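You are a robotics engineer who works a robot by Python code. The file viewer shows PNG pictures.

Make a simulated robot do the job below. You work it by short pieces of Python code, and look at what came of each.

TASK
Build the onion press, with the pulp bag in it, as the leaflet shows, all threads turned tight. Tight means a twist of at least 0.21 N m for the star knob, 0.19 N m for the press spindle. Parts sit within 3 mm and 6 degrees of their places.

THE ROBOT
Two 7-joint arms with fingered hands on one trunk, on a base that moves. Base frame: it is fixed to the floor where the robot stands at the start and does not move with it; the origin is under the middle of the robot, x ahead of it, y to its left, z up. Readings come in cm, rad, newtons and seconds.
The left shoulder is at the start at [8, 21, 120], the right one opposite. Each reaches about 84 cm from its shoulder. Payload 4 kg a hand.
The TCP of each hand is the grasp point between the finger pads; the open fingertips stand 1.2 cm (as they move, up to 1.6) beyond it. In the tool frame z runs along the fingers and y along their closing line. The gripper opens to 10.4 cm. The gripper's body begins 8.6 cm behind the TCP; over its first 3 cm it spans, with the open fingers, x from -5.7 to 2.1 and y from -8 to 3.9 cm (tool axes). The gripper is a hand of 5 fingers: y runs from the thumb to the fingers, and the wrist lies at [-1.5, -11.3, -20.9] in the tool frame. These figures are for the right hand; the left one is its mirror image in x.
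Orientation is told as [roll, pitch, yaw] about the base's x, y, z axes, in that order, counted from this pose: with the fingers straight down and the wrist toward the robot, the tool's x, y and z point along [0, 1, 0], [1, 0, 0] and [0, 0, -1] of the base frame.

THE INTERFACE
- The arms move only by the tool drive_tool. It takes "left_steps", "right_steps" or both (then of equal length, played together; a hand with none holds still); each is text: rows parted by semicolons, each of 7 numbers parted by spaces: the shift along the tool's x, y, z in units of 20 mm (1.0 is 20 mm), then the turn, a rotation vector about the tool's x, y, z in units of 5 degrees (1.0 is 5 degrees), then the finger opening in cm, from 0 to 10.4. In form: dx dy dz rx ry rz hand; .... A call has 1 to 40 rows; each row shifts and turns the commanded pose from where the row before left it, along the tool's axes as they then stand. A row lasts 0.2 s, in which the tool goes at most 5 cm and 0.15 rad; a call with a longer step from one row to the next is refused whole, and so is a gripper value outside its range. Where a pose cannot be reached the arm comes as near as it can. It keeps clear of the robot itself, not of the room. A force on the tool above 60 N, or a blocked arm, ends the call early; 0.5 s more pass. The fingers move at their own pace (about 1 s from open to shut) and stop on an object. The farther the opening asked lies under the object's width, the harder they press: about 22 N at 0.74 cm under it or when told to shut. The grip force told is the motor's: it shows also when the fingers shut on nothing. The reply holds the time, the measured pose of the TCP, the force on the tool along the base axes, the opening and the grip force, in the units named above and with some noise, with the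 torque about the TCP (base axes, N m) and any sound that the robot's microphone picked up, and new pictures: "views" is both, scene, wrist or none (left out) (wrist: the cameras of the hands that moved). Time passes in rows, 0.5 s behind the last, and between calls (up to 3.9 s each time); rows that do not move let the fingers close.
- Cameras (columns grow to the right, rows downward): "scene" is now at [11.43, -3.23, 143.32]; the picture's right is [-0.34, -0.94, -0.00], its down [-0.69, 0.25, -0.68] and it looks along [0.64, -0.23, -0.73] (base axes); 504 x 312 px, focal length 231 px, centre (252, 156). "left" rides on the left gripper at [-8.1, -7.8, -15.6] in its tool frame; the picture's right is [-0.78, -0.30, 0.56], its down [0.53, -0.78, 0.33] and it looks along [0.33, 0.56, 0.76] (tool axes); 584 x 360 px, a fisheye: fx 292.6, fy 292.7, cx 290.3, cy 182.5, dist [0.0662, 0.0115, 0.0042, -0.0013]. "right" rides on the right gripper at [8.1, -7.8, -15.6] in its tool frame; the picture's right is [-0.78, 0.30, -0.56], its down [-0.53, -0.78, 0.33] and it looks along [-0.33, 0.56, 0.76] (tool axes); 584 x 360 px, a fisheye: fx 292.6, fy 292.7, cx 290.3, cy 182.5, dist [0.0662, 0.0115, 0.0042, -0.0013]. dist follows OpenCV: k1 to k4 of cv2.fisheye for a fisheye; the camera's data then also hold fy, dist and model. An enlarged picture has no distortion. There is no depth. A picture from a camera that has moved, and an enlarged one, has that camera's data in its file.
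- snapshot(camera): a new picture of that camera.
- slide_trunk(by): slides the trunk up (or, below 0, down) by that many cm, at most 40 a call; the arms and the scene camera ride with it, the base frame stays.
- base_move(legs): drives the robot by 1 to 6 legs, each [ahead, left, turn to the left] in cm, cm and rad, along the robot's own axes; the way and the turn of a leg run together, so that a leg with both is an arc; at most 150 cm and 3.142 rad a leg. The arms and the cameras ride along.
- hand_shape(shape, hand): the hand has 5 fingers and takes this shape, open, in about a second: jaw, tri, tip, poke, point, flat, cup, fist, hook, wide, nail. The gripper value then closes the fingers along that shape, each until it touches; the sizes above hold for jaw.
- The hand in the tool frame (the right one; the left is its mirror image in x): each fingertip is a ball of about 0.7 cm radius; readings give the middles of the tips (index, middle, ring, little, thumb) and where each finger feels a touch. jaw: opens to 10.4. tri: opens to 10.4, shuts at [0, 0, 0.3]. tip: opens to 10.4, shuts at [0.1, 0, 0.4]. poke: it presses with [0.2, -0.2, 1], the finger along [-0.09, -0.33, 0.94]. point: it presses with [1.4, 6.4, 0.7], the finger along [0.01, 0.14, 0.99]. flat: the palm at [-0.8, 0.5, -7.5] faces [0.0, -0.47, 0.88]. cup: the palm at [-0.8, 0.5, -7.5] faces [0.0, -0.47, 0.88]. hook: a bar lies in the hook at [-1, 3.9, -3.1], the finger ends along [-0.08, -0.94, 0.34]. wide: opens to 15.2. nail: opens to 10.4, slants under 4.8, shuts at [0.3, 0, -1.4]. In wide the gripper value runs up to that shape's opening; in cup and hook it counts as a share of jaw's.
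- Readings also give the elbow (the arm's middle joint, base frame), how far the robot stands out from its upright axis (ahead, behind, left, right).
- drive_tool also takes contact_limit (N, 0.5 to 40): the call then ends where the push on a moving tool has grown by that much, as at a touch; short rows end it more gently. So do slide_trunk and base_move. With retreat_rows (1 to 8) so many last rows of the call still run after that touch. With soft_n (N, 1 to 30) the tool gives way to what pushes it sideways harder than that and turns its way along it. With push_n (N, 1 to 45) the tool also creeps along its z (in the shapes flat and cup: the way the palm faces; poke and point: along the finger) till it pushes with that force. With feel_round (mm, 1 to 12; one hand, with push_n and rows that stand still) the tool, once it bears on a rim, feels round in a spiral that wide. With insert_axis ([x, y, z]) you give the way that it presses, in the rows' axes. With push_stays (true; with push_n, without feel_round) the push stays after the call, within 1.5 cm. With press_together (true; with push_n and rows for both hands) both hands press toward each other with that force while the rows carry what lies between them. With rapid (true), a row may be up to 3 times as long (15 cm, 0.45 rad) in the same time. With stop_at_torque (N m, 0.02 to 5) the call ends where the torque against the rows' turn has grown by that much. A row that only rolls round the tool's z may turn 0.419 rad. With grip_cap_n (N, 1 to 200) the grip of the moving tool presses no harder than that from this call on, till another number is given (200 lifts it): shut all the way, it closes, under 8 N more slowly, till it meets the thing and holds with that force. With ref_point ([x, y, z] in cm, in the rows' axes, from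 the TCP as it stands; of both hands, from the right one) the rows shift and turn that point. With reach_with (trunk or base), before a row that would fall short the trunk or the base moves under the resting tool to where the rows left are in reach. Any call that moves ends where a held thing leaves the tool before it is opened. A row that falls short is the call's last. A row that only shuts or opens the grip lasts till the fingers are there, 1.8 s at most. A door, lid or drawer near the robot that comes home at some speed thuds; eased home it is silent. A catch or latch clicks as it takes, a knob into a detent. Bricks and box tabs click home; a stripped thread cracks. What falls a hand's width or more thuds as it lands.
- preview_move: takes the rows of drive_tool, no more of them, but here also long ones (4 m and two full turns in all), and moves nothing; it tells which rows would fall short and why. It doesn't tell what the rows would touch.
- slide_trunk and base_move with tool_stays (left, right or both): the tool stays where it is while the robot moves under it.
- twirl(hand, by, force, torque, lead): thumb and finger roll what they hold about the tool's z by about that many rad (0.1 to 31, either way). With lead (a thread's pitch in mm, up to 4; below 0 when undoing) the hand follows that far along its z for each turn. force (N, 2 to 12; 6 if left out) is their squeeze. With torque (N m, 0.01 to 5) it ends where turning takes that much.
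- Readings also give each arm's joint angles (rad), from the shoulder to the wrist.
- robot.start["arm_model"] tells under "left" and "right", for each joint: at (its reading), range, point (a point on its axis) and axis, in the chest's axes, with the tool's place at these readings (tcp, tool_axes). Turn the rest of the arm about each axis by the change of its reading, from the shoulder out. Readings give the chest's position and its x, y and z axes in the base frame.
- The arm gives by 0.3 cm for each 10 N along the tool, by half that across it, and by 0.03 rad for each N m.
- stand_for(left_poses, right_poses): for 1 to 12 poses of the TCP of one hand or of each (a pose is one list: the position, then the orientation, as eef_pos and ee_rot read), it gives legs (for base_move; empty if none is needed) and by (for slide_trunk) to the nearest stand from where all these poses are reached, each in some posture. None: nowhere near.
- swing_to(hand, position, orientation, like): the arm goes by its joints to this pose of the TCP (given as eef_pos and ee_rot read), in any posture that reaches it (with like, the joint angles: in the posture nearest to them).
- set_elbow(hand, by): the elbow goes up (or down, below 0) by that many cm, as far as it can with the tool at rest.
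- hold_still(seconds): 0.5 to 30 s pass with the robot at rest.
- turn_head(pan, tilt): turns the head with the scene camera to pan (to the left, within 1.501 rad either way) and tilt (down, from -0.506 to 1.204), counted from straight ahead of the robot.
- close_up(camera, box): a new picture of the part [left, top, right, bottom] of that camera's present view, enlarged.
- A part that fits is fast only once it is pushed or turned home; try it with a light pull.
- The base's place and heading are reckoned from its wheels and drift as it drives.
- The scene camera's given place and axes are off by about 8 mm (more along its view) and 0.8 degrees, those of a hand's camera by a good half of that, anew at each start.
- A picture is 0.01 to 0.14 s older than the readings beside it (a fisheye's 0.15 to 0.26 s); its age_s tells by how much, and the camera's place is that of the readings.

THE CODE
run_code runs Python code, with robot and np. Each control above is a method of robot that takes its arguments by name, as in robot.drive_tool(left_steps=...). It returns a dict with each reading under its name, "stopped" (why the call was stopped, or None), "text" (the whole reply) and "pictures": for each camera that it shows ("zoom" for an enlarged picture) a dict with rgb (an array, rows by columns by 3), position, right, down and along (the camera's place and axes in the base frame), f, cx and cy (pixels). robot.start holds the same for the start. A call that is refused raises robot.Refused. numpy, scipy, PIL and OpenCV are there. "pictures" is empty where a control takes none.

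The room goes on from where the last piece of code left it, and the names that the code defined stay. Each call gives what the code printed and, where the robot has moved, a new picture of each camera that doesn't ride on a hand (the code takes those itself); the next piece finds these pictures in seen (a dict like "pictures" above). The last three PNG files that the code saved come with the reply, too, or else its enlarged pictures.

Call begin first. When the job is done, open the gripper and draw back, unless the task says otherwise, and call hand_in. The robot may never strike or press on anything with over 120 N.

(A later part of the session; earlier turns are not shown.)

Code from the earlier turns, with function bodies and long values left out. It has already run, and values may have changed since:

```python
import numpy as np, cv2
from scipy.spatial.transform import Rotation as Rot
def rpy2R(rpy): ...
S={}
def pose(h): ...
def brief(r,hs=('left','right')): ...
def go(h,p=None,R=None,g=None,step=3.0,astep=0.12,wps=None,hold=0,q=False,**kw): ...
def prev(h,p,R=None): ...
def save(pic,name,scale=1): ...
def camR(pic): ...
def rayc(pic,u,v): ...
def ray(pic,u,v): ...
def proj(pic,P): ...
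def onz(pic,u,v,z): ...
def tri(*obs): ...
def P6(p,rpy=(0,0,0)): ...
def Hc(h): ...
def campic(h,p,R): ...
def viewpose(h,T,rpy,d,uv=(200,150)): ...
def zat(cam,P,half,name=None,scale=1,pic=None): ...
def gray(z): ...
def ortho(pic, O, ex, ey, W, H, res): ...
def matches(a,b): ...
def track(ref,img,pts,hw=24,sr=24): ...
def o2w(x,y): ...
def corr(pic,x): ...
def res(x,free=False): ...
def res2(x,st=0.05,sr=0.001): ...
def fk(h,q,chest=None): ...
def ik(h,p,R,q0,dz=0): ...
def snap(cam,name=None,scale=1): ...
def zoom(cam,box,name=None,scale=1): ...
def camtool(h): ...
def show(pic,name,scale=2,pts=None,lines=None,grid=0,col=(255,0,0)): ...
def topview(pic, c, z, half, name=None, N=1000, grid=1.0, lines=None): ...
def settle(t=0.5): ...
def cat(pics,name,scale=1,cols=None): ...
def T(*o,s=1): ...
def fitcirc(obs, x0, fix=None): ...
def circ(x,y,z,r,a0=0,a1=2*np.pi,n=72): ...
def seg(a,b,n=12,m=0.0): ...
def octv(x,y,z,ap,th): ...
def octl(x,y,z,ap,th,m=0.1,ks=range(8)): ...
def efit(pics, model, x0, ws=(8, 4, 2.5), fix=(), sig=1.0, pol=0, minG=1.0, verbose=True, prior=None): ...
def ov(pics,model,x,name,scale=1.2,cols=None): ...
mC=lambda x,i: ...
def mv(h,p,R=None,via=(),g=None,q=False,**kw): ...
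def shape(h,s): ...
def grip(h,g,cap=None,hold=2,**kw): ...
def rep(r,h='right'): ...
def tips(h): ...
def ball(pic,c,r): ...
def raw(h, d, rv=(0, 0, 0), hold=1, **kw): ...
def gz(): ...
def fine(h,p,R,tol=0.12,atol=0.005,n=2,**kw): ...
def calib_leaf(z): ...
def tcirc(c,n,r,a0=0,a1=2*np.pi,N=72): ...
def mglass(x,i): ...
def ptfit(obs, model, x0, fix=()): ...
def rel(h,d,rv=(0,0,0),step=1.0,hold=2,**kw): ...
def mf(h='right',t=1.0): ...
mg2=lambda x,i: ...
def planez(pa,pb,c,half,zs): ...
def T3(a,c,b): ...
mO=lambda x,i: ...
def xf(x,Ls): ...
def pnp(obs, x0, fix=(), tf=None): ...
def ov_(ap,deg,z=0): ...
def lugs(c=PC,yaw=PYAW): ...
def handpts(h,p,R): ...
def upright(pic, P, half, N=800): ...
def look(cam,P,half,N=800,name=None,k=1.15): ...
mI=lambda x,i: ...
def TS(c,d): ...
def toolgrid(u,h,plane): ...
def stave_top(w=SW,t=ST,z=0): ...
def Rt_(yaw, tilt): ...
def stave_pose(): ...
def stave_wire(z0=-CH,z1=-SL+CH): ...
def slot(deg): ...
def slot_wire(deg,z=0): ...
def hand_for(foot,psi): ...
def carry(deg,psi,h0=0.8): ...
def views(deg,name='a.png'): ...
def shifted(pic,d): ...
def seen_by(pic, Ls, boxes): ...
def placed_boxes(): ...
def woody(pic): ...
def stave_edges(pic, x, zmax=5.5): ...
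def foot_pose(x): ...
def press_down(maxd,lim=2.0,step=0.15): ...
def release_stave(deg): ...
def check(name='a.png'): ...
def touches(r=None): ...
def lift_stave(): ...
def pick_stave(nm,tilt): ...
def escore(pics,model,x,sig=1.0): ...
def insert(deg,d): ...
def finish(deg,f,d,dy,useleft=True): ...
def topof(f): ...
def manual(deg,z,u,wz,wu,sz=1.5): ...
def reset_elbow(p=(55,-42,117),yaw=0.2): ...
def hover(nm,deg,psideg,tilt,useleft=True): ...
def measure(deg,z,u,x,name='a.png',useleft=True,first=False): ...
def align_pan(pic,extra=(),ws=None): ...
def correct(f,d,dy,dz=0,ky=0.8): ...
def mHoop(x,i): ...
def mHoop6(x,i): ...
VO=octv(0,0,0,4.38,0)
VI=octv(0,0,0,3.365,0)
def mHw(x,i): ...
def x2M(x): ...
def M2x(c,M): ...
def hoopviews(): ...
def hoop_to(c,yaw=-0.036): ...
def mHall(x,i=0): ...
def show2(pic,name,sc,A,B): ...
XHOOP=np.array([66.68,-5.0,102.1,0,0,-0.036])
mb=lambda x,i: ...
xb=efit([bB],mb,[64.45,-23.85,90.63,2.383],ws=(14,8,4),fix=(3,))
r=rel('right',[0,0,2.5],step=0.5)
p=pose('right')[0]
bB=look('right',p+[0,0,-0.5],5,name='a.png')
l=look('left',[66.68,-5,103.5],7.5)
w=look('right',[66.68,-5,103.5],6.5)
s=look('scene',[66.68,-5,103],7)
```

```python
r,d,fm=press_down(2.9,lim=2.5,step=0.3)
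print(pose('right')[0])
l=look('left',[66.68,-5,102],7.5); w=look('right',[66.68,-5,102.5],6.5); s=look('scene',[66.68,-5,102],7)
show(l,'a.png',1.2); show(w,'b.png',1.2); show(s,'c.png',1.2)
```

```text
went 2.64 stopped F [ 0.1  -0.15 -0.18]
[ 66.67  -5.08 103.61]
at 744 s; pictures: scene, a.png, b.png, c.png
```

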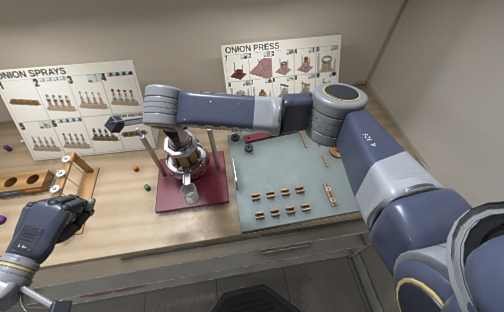

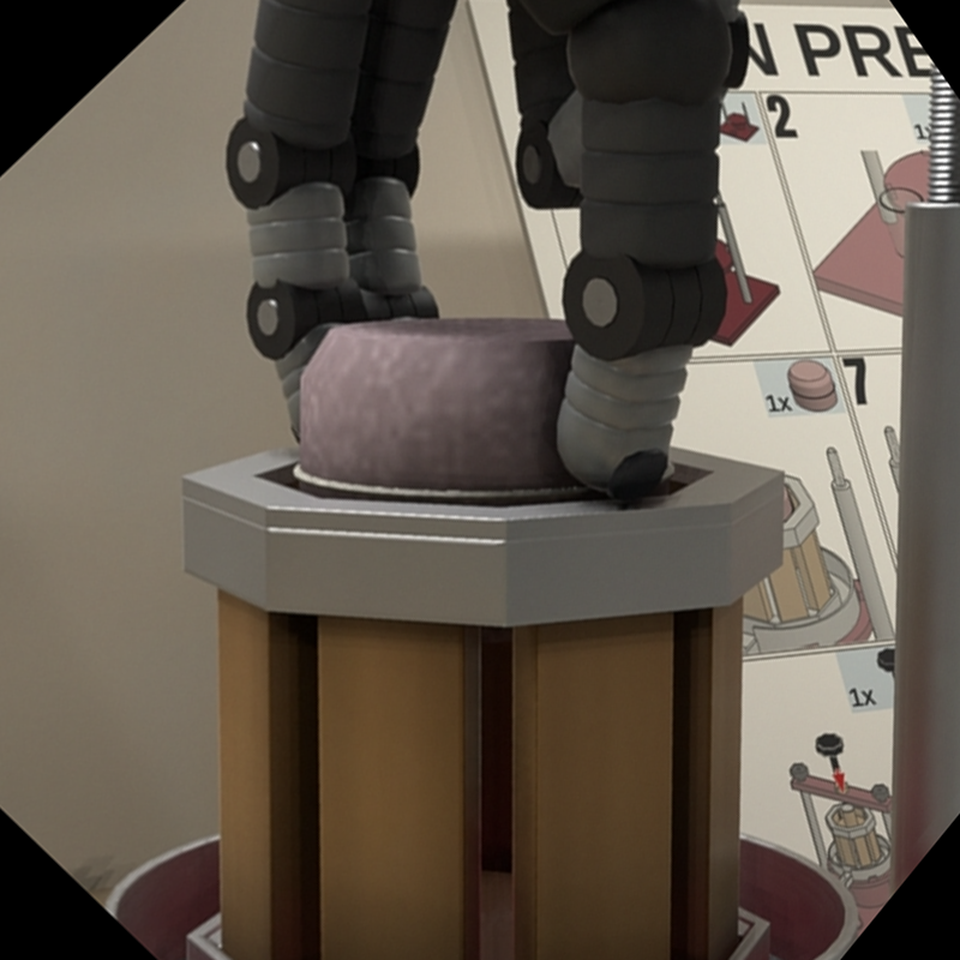

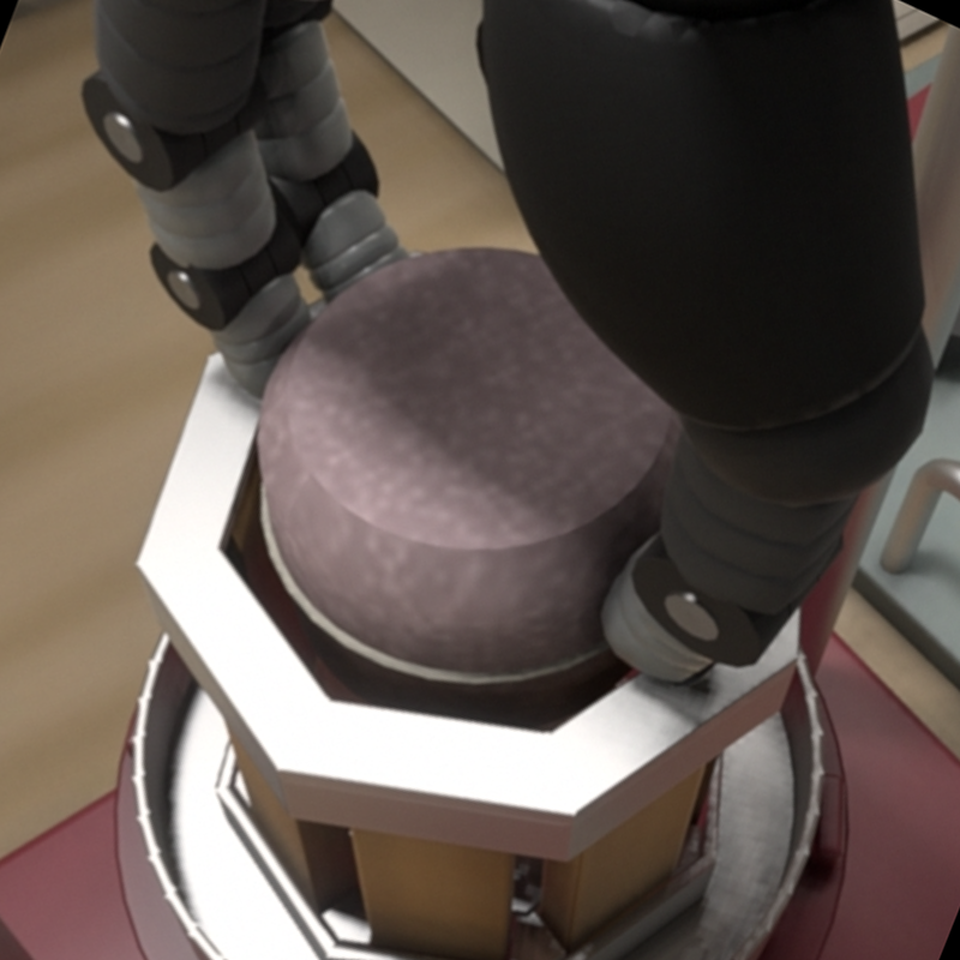

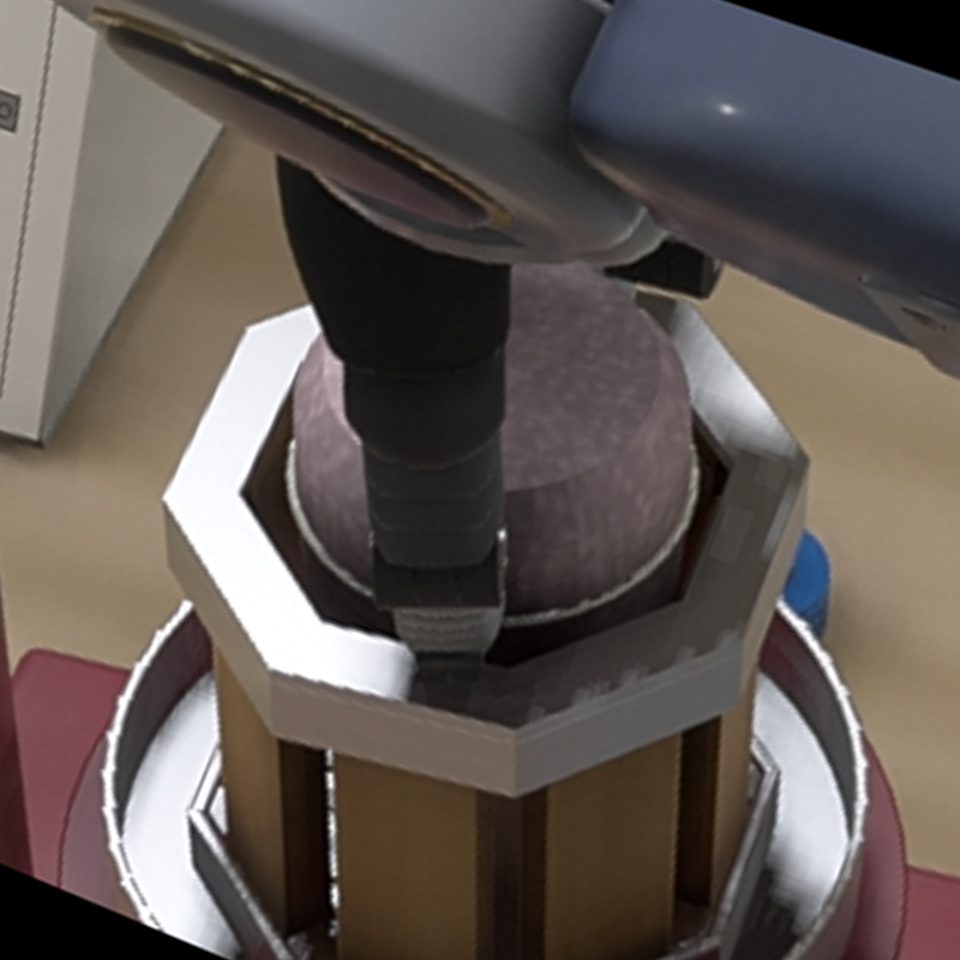

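```python
def relfit(pic,sc,hp,cp,zc,rc):
    x=pnp([(pic,P,uv,sc) for P,uv in hp],XHOOP,fix=(2,3,4)); c=fitcirc([(pic,cp,sc)],[66.68,-5,zc,rc],fix={3:rc}); print('circle',c,'rel',c[:2]-x[:2]); 
relfit(w,1.2,[(VO[1],(138,563)),(VO[2],(279,770)),(VO[3],(575,815)),(VI[1],(220,547)),(VI[2],(330,700)),(VI[3],(551,732))],[(262,500),(283,575),(360,648),(480,681),(590,655)],102.3,2.93)
relfit(s,1.2,[(VO[2],(163,500)),(VO[3],(270,672)),(VO[4],(515,729)),(VO[6],(809,458)),(VI[2],(243,494)),(VI[3],(322,620)),(VI[6],(731,465))],[(288,480),(305,545),(360,594),(520,620),(620,590),(697,480)],102.3,2.93)
```

```text
pnp [ 66.649  -5.04  102.1     0.      0.     -0.041] res [0.3 0.9 0.7 0.5 0.9 0.7]
circle [ 66.552  -4.925 102.619   2.93    0.021] rel [-0.097  0.115]
pnp [ 66.649  -5.117 102.1     0.      0.     -0.034] res [1.6 2.  1.7 1.1 4.9 3.5 4.2]
circle [ 65.757  -5.401 103.357   2.93    0.059] rel [-0.892 -0.285]
at 744 s; pictures: none, as the robot has not moved
```

```python
raw('right',[-0.06,0.1,0.15],hold=2)
grip('right',5.0,cap=3,hold=3)
r=grip('right',6.3,hold=3)
r=rel('right',[0,0,3],step=0.8,contact_limit=3); print(r['stopped'])
mv('right',[68,-8,113.5],0.1,via=[([66.7,-5,112],0.1)],step=2); settle()
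l=look('left',[66.68,-5,99],7.5); w=look('right',[66.68,-5,100],6.5); s=look('scene',[66.68,-5,100],7)
show(l,'a.png',1.2); show(w,'b.png',1.2); show(s,'c.png',1.2)
```

```text
right_eef_pos: [66.56, -4.92, 103.65] | right_ee_rot: [0.005, -0.001, 0.098] | right_contact_force: [-0.1, 0.6, -0.6] | right_mean force: [0.11, -0.2, -0.57] | right_torque: [-0.01, 0.01, 0.0] | right_width: 5.16 | right_grip_force: 3.1 | right_fingertips: [[0.94, 3.36, 0.36], [-0.91, 3.32, 0.4], [-2.51, -0.55, -5.93], [-3.59, -0.75, -6.54], [0.03, -3.4, 0.36]] | right_touch: [[0.72, 2.76, 0.42], [-0.73, 2.82, 0.43], -, -, [-0.03, -2.74, 0.35]]
right_eef_pos: [66.56, -4.92, 103.69] | right_ee_rot: [0.005, -0.001, 0.098] | right_contact_force: [-0.1, -0.2, -1.1] | right_mean force: [0.11, -0.06, -0.28] | right_torque: [0.02, 0.03, 0.0] | right_width: 6.28 | right_grip_force: 0.0 | right_fingertips: [[0.91, 3.9, 0.56], [-0.78, 3.83, 0.48], [-2.46, -0.72, -5.45], [-3.61, -0.86, -6.18], [0.03, -3.96, 0.28]]
None
right at [68.06, -7.95, 113.45] [0.0, 0.004, 0.099] err [ 0.06  0.05 -0.05] elbow [49.76, -38.99, 127.39] q [0.044, 1.517, -1.319, 1.318, 0.871, -1.515, 1.105] w 6.28 gf 0.1
at 752 s; pictures: scene, a.png, b.png, c.png
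```

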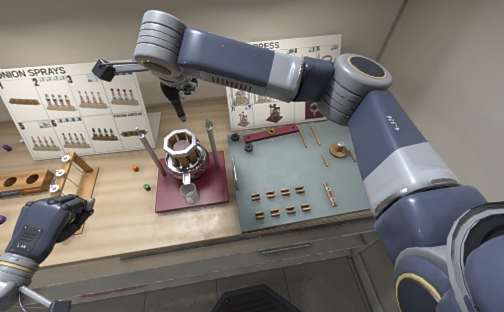

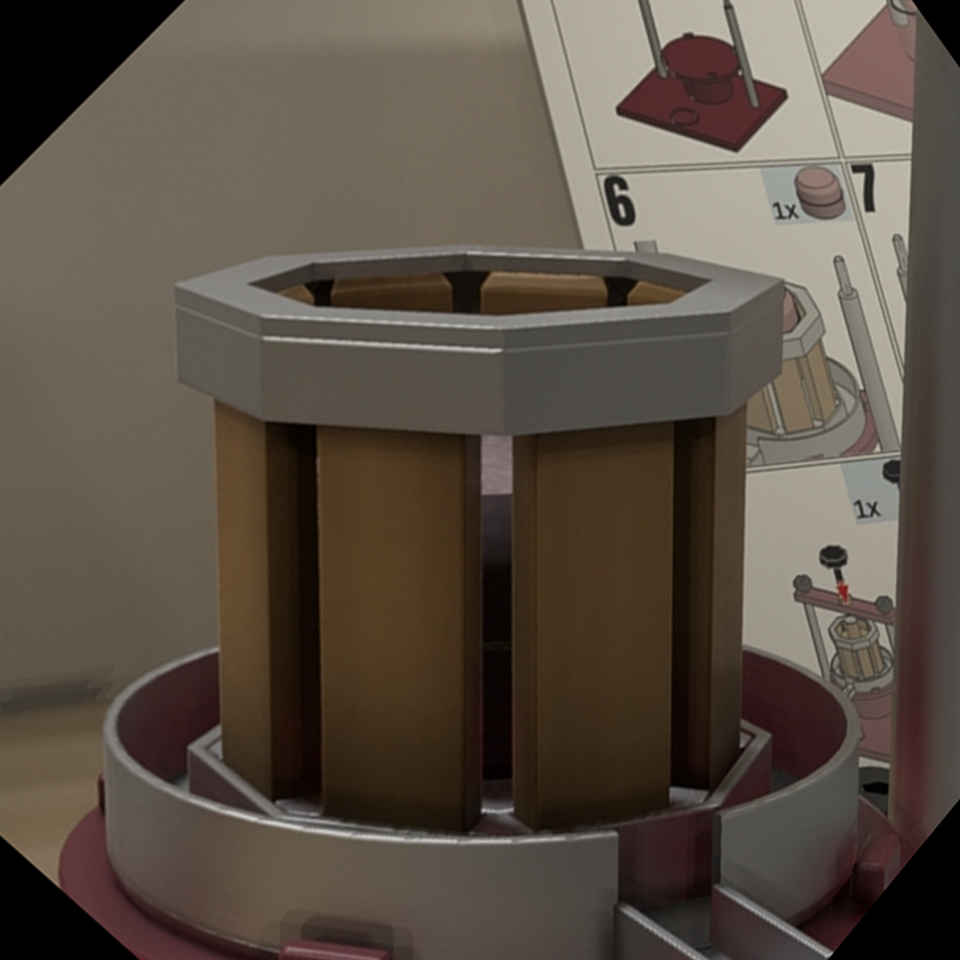

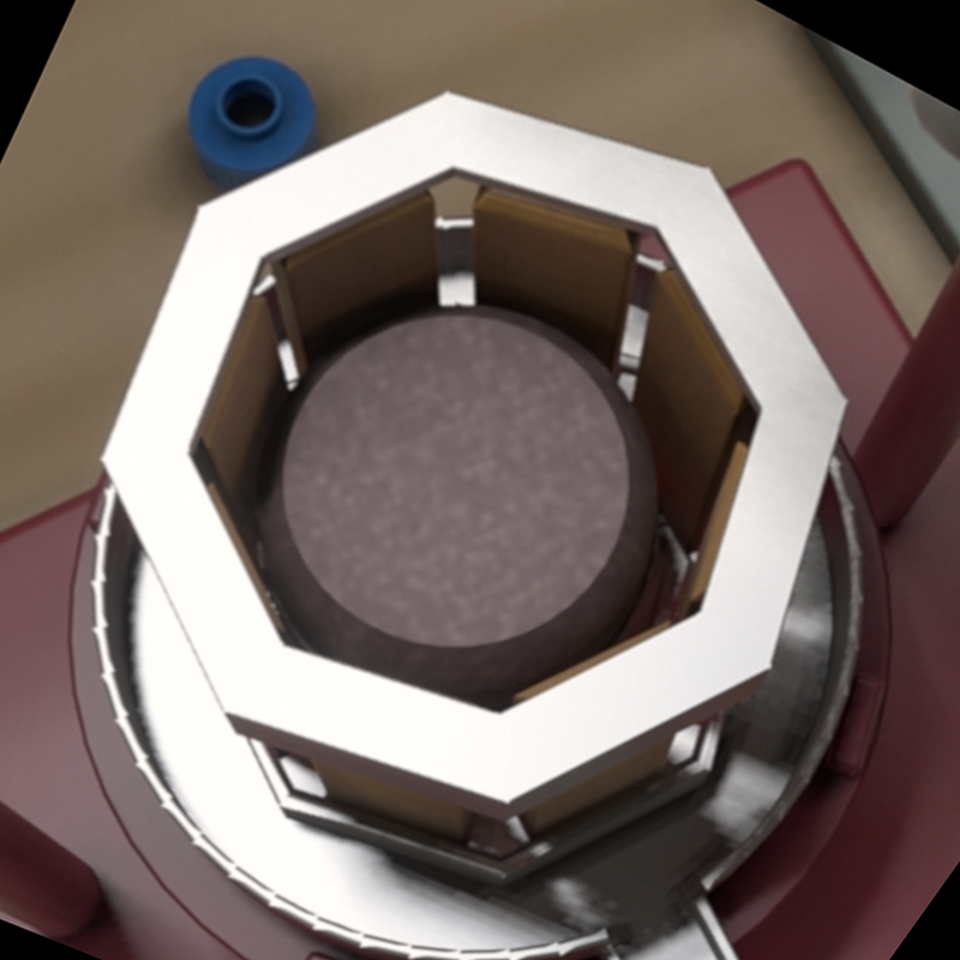

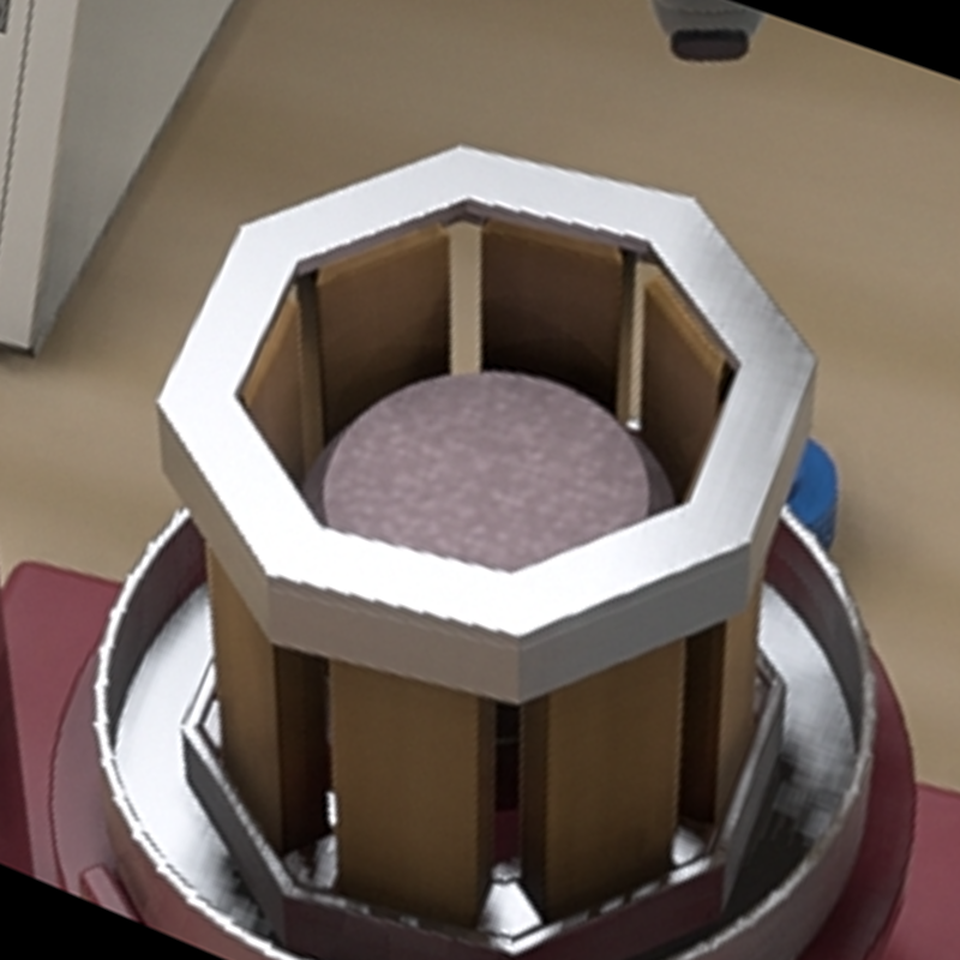

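```python
def mHtop(x,i=0): return octl(x[0],x[1],x[2],4.38,x[3])+octl(x[0],x[1],x[2],3.365,x[3])
def measure_bag(w,s):
    out={}
    for nm,pic in (('w',w),('s',s)):
        xh=efit([pic],lambda x,i:octl(x[0],x[1],x[2],4.38,x[3]),[66.68,-5,102.1,-0.036],ws=(14,8,4,2),fix=(2,))
        a=(0,2*np.pi) if nm=='w' else (-1.6,2.1)
        xb=efit([pic],lambda x,i:[circ(x[0],x[1],x[2],x[3],*a)],[66.85,-4.85,99.25,2.39],ws=(20,12,6,3),fix=(2,))
        out[nm]=(xh,xb); print(nm,'bag-hoop',xb[:2]-xh[:2])
    return out
o=measure_bag(w,s)
xp=efit([w],lambda x,i:[circ(x[0],x[1],95.25,5.98,1.2,2.9),circ(x[0],x[1],95.25,5.98,-2.9,-1.9)],[66.68,-5],ws=(8,4,2))
cat([show(w,None,1,lines=mHtop(o['w'][0])+[circ(*o['w'][1]),circ(xp[0],xp[1],95.25,5.98)]),show(s,None,1,lines=mHtop(o['s'][0])+[circ(*o['s'][1])])],'a.png')
```

```text
fit [ 66.732  -4.956 102.1    -0.041] n 80 med px 0.62 inl 0.82
fit [67.073 -4.833 99.25   2.406] n 72 med px 0.23 inl 1.00
w bag-hoop [0.341 0.123]
fit [ 66.772  -5.102 102.1    -0.032] n 80 med px 0.40 inl 0.82
fit [67.121 -4.972 99.25   2.401] n 70 med px 0.24 inl 0.96
s bag-hoop [0.349 0.131]
fit [66.654 -4.971] n 116 med px 0.28 inl 0.86
at 752 s; pictures: a.png
```

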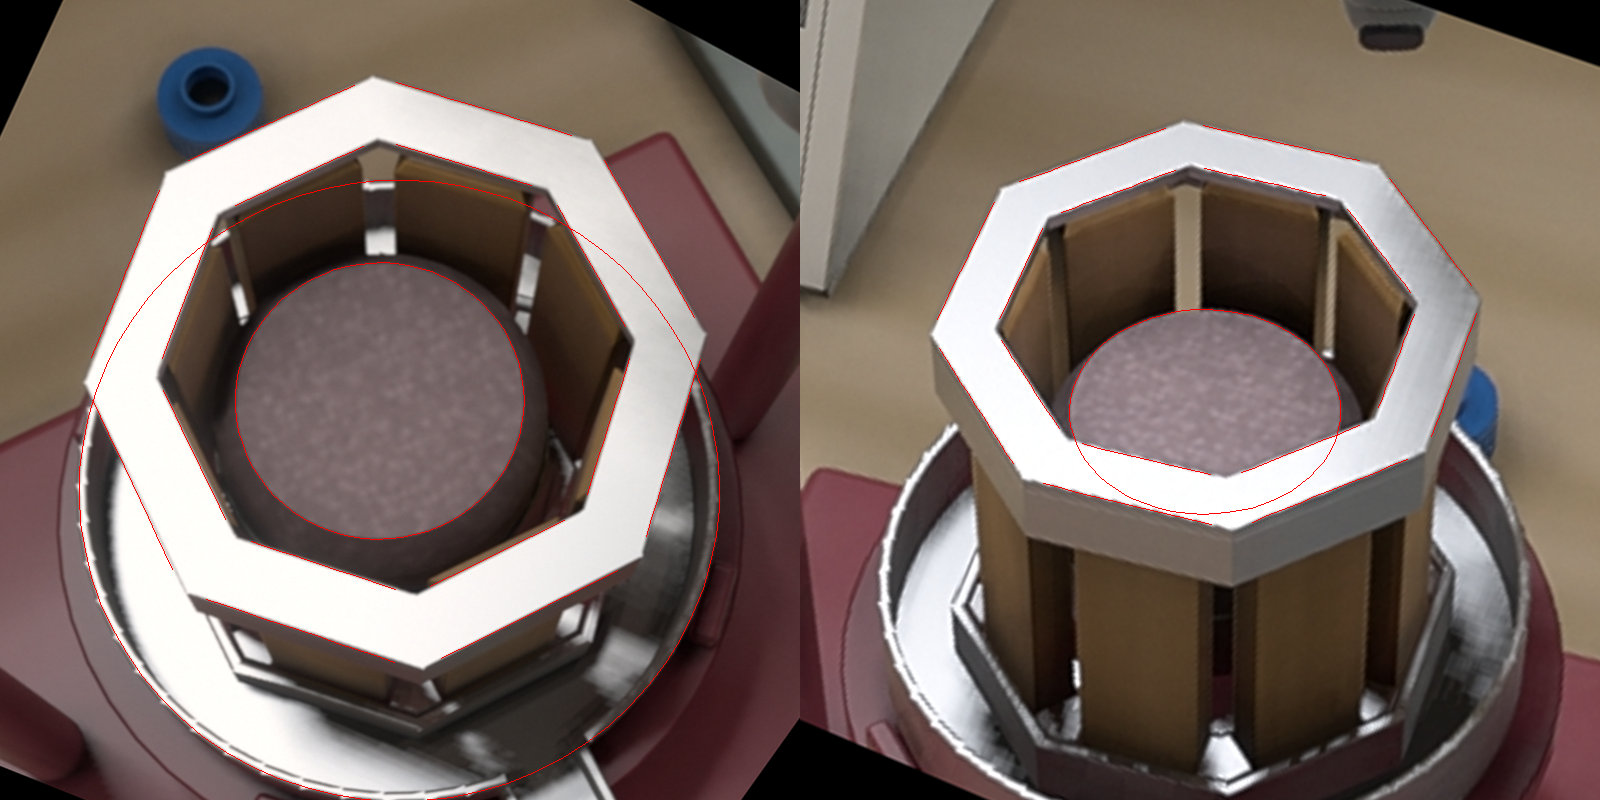

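```python
mv('right',[66.7,-5,113.5],0.1)
r=shape('right','poke'); rep(r); settle()
p=pose('right')[0]
l1=look('left',p+[0,0,2],7); w1=snap('right')
r=shape('right','point'); rep(r); settle()
l2=look('left',p+[3,0,2],7); w2=snap('right')
cat([l1,l2],'a.png'); cat([w1,w2],'b.png',1.4)
```

```text
right at [66.59, -4.96, 113.66] [0.004, -0.006, 0.097] err [-0.11  0.04  0.16] elbow [49.82, -36.62, 128.4] q [-0.037, 1.536, -1.351, 1.297, 0.867, -1.524, 1.176] w 6.28 gf 0.0
right_eef_pos: [66.58, -4.98, 113.67] | right_ee_rot: [0.005, -0.006, 0.098] | right_contact_force: [0.4, 0.9, -0.1] | right_torque: [-0.01, 0.01, 0.03] | right_width: 0.01 | right_grip_force: 0.0 | right_fingertips: [[0.18, -0.05, 0.31], [-0.9, -0.3, -4.47], [-2.47, -0.73, -5.17], [-3.82, -1.0, -5.47], [1.33, -0.1, -3.65]]
right_eef_pos: [66.58, -4.98, 113.66] | right_ee_rot: [0.005, -0.006, 0.098] | right_contact_force: [-0.1, 0.1, -0.8] | right_torque: [0.01, 0.02, -0.02] | right_width: 0.01 | right_grip_force: 0.0 | right_fingertips: [[1.37, 6.57, -0.23], [-0.99, -0.77, -5.24], [-2.5, -1.09, -5.65], [-3.69, -1.0, -6.14], [1.76, 3.22, -2.67]]
at 758 s; pictures: scene, a.png, b.png
```

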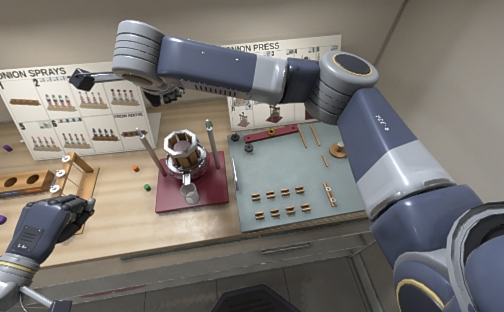

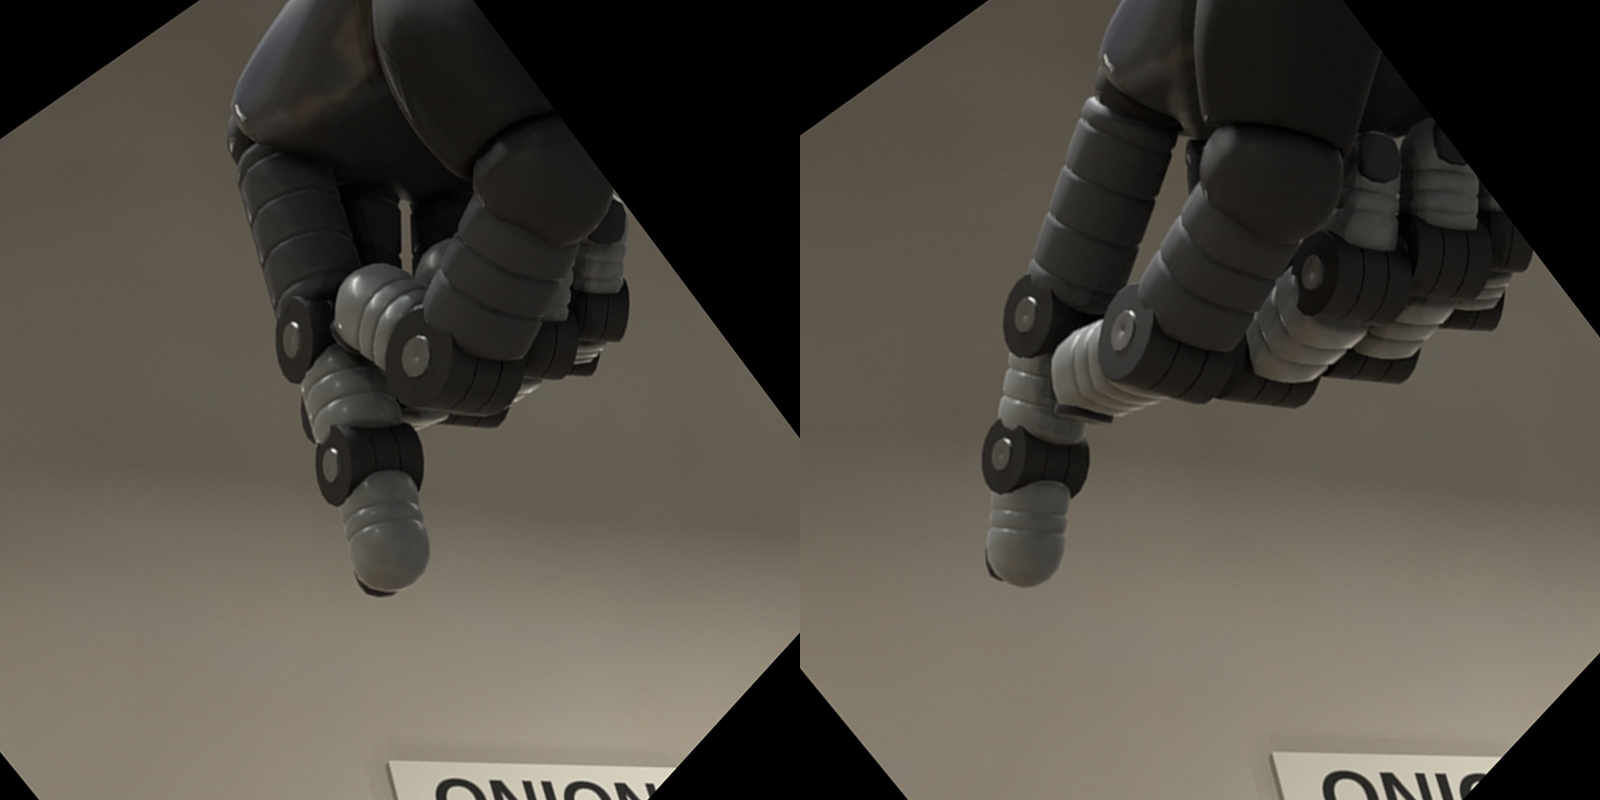

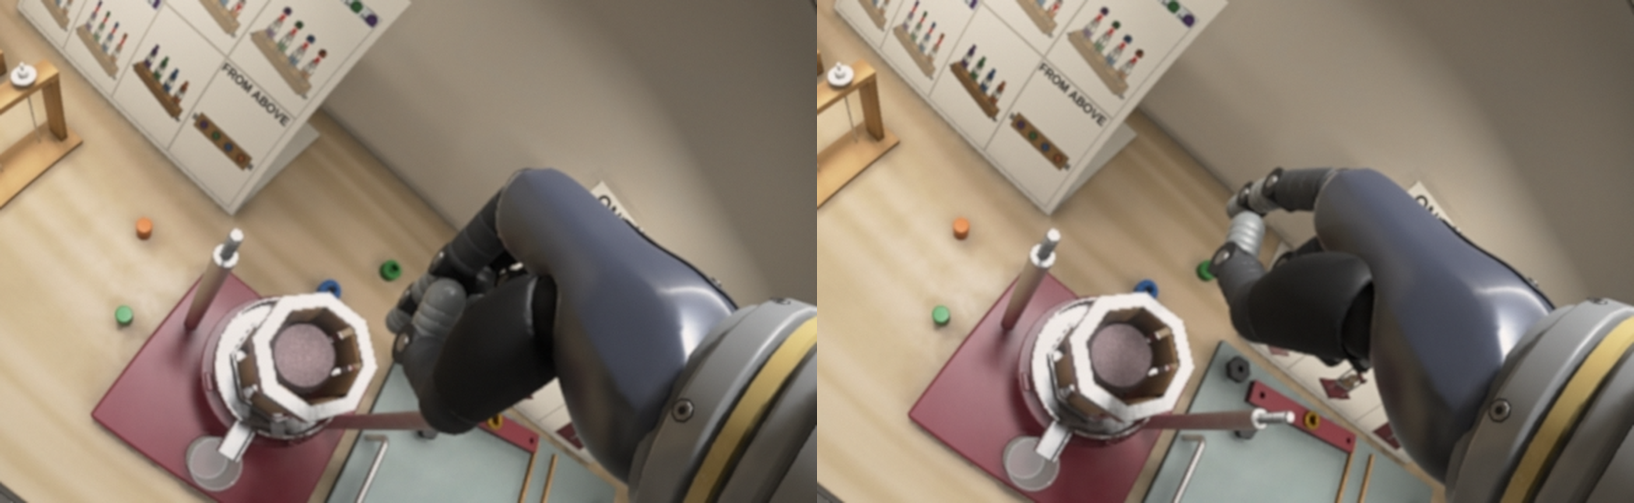

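```python
TIP=np.array([1.37,6.57,-0.23])
Rp=Rot.from_rotvec([0,0,0.3]).as_matrix()@Rot.from_rotvec([-0.17,0,0]).as_matrix()@Rot.from_rotvec([0,0.46,0]).as_matrix()@rpy2R([0,0,0])
print(Rp)
def tcp_for_tip(c): return np.array(c)-Rp@TIP
for z in (112,100): prev('right',tcp_for_tip([67.9,-4.6,z]),Rp)
for nm,v in dict(mid=(-1,3,-2.3),ring=(-2.6,2.8,-3),little=(-4.3,2.5,-3.5),side=(-5.8,0,-8),side2=(-5.8,3,-5),thumb=(1.76,3.22,-2.67),dip=(1.35,6.35,-2),pip=(1.3,6,-4.3),cam=(8.1,-7.8,-15.6)).items(): print(nm,tcp_for_tip([67.9,-4.6,99.95])+Rp@np.array(v))
```

```text
[[-0.291  0.878 -0.379]
 [ 0.942  0.193 -0.276]
 [-0.169 -0.438 -0.883]]
every row is in reach
right fingertips at the last pose, as now bent (base frame): [[67.6, -4.6, 111.8], [64.3, -6.6, 120.3], [64.7, -7.9, 121.3], [65.2, -8.9, 121.8], [65.7, -4.1, 115.5]]
every row is in reach
right fingertips at the last pose, as now bent (base frame): [[67.5, -4.7, 99.8], [64.3, -6.7, 108.3], [64.7, -8.0, 109.3], [65.2, -9.0, 109.8], [65.6, -4.1, 103.6]]
mid [ 66.24   -6.949 103.741]
ring [ 66.796  -8.301 104.717]
little [ 67.217  -9.822 105.578]
side [ 67.166 -10.475 110.9  ]
side2 [ 68.662 -10.724 106.938]
thumb [ 65.77   -4.206 103.505]
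dip [ 68.384  -4.173 101.613]
pip [ 68.964  -3.653 103.806]
cam [ 59.15    3.205 118.673]
at 758 s; pictures: scene
```

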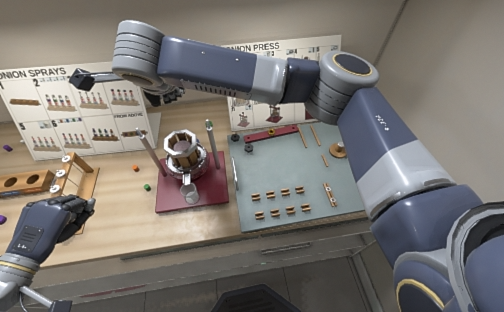

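```python
mv('right',tcp_for_tip([67.9,-4.6,113.5]),Rp,step=1.5,astep=0.08)
mv('right',tcp_for_tip([67.9,-4.6,101.3]),Rp,step=1.0,contact_limit=3)
settle(); print(S['right_fingertips'],tips('right')[0])
l=look('left',[66.68,-5,103],7.5); w=look('right',[66.68,-5,101],6.5); s=look('scene',[66.68,-5,101],7)
cat([l,w,s],'a.png',0.8)
```

```text
right at [62.47, -7.25, 116.43] [-0.19, 0.456, 0.217] err [ 0.028 -0.028  0.027] elbow [49.42, -31.93, 131.58] q [-0.201, 1.646, -1.264, 0.913, 1.18, -1.843, 0.717] w 0.01 gf 0.0
right at [62.43, -7.23, 104.2] [-0.19, 0.456, 0.217] err [-0.012 -0.008 -0.003] elbow [49.28, -32.58, 125.1] q [-0.168, 1.431, -1.374, 0.974, 1.091, -1.646, 0.782] w 0.01 gf 0.0
[[1.4, 6.25, -0.05], [-1.09, -0.64, -5.72], [-2.49, -1.0, -6.35], [-3.76, -0.99, -6.66], [1.72, 3.03, -2.76]] [ 67.529  -4.69  101.264]
at 767 s; pictures: scene, a.png
```

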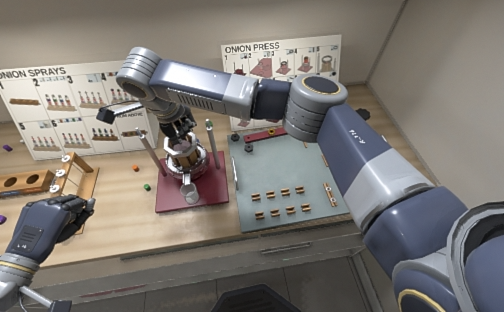

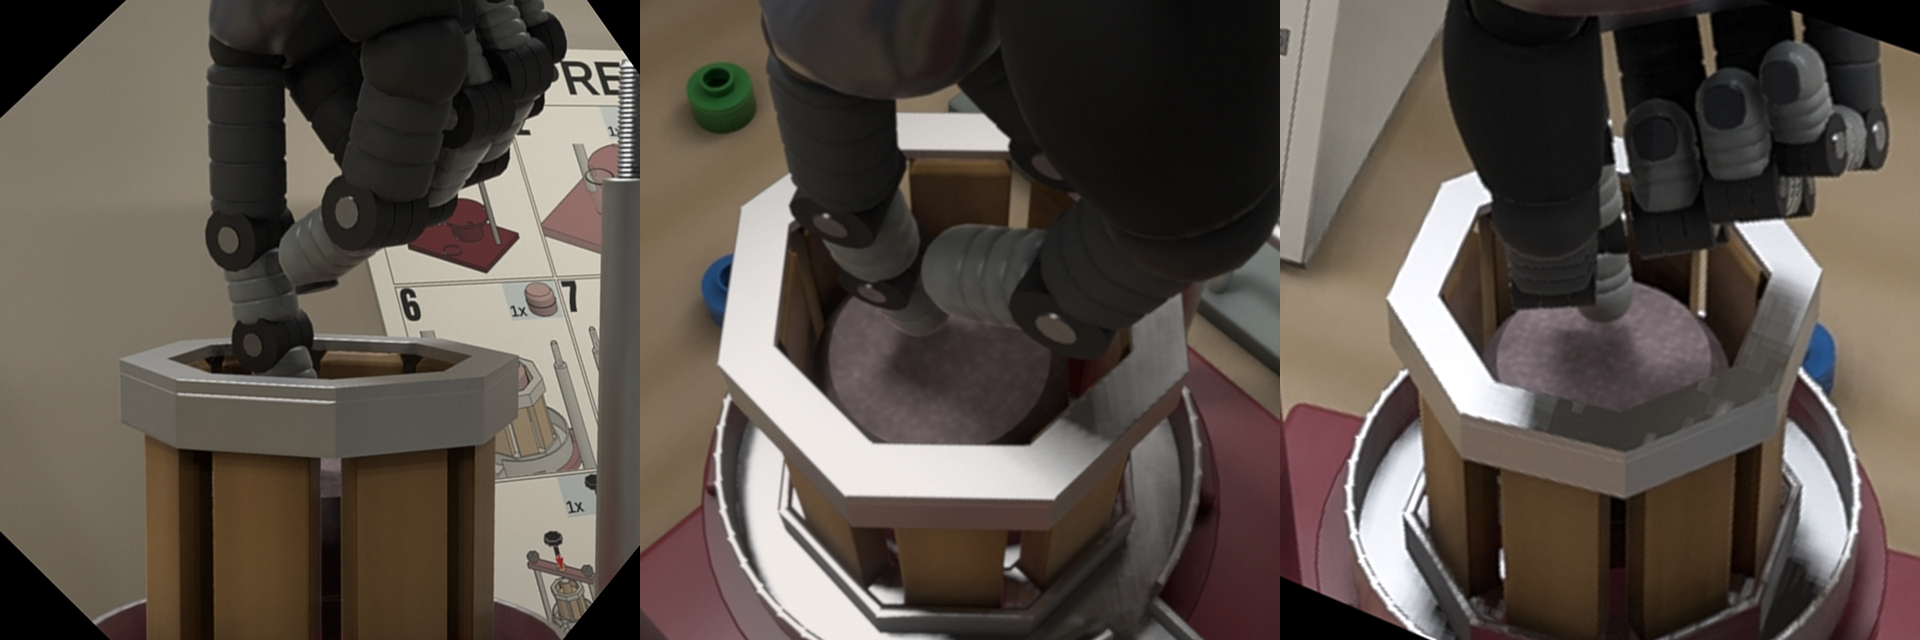

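```python
raw('right',[0.35,0.1,0],hold=1)
r,d,fm=press_down(1.7,lim=2.5,step=0.12); rep(r); print(tips('right')[0])
def bagrel(name=None):
    s=look('scene',[66.68,-5,100],7); w=look('right',[66.68,-5,101],6.5)
    if name: cat([w,s],name)
    return w,s
w0,s0=bagrel('a.png')
```

```text
went 0.96 stopped F [-0.13  0.08 -0.04]
right_eef_pos: [62.87, -7.21, 103.36] | right_ee_rot: [-0.189, 0.454, 0.216] | right_contact_force: [0.8, 0.1, 0.1] | right_torque: [0.0, -0.05, -0.05] | right_width: 0.01 | right_grip_force: 0.1 | right_fingertips: [[1.4, 6.25, -0.05], [-1.09, -0.64, -5.72], [-2.49, -1.0, -6.35], [-3.76, -0.99, -6.66], [1.72, 3.03, -2.76]] | stopped in row 10 (right hand): the force on the tool changed by as much as was asked; the commanded pose now lies on the row's line, as far along as the tool got
[ 67.951  -4.656 100.423]
at 770 s; pictures: scene, a.png
```

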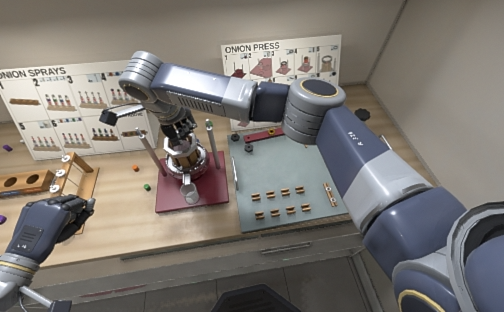

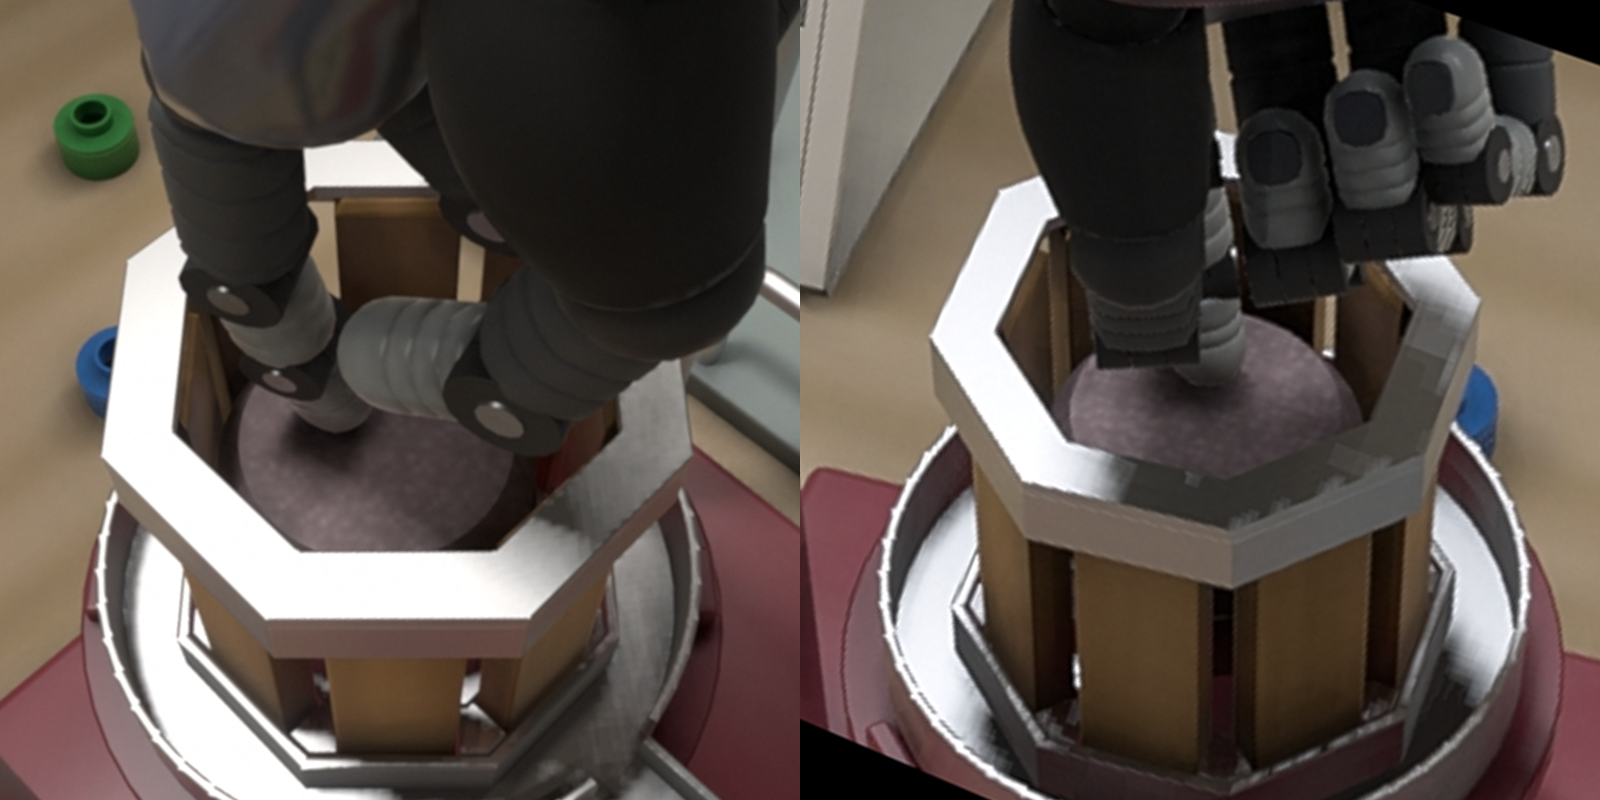

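```python
for i in range(7):
    r=raw('right',[0,0,-0.08],hold=3); F=np.array(r['right_mean force']); print(r['right_eef_pos'],F,r.get('right_touch'),r['right_fingertips'][0])
    if F[2]>2.5: break
```

```text
[62.87, -7.2, 103.34] [-0.1  -0.34  1.18] [[1.92, 6.76, 0.45], None, None, None, None] [1.38, 6.27, -0.01]
[62.78, -7.12, 103.21] [-0.41  0.15  2.82] [[1.96, 6.68, 0.5], None, None, None, None] [1.38, 6.27, -0.01]
at 772 s; pictures: scene
```

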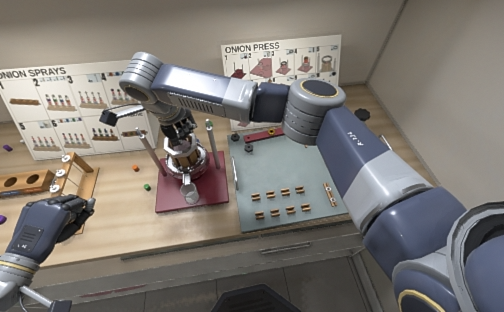

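```python
for i in range(3):
    r=raw('right',[-0.15,-0.05,0],hold=3); F=np.array(r['right_mean force']); print(r['right_eef_pos'],F,r.get('right_touch'),r['right_fingertips'][0])
w1,s1=bagrel()
cat([w0,s0,w1,s1],'a.png',cols=2)
```

```text
[62.66, -7.18, 103.19] [-0.57 -0.21  2.33] [[1.9, 6.84, 0.53], None, None, None, None] [1.35, 6.27, -0.02]
[62.51, -7.26, 103.14] [0.5  0.51 2.08] [[1.9, 6.91, 0.49], None, None, None, None] [1.42, 6.38, -0.1]
[62.41, -7.39, 103.22] [1.07 0.34 2.28] [[1.87, 6.77, 0.55], None, None, None, None] [1.41, 6.35, -0.04]
at 775 s; pictures: scene, a.png
```

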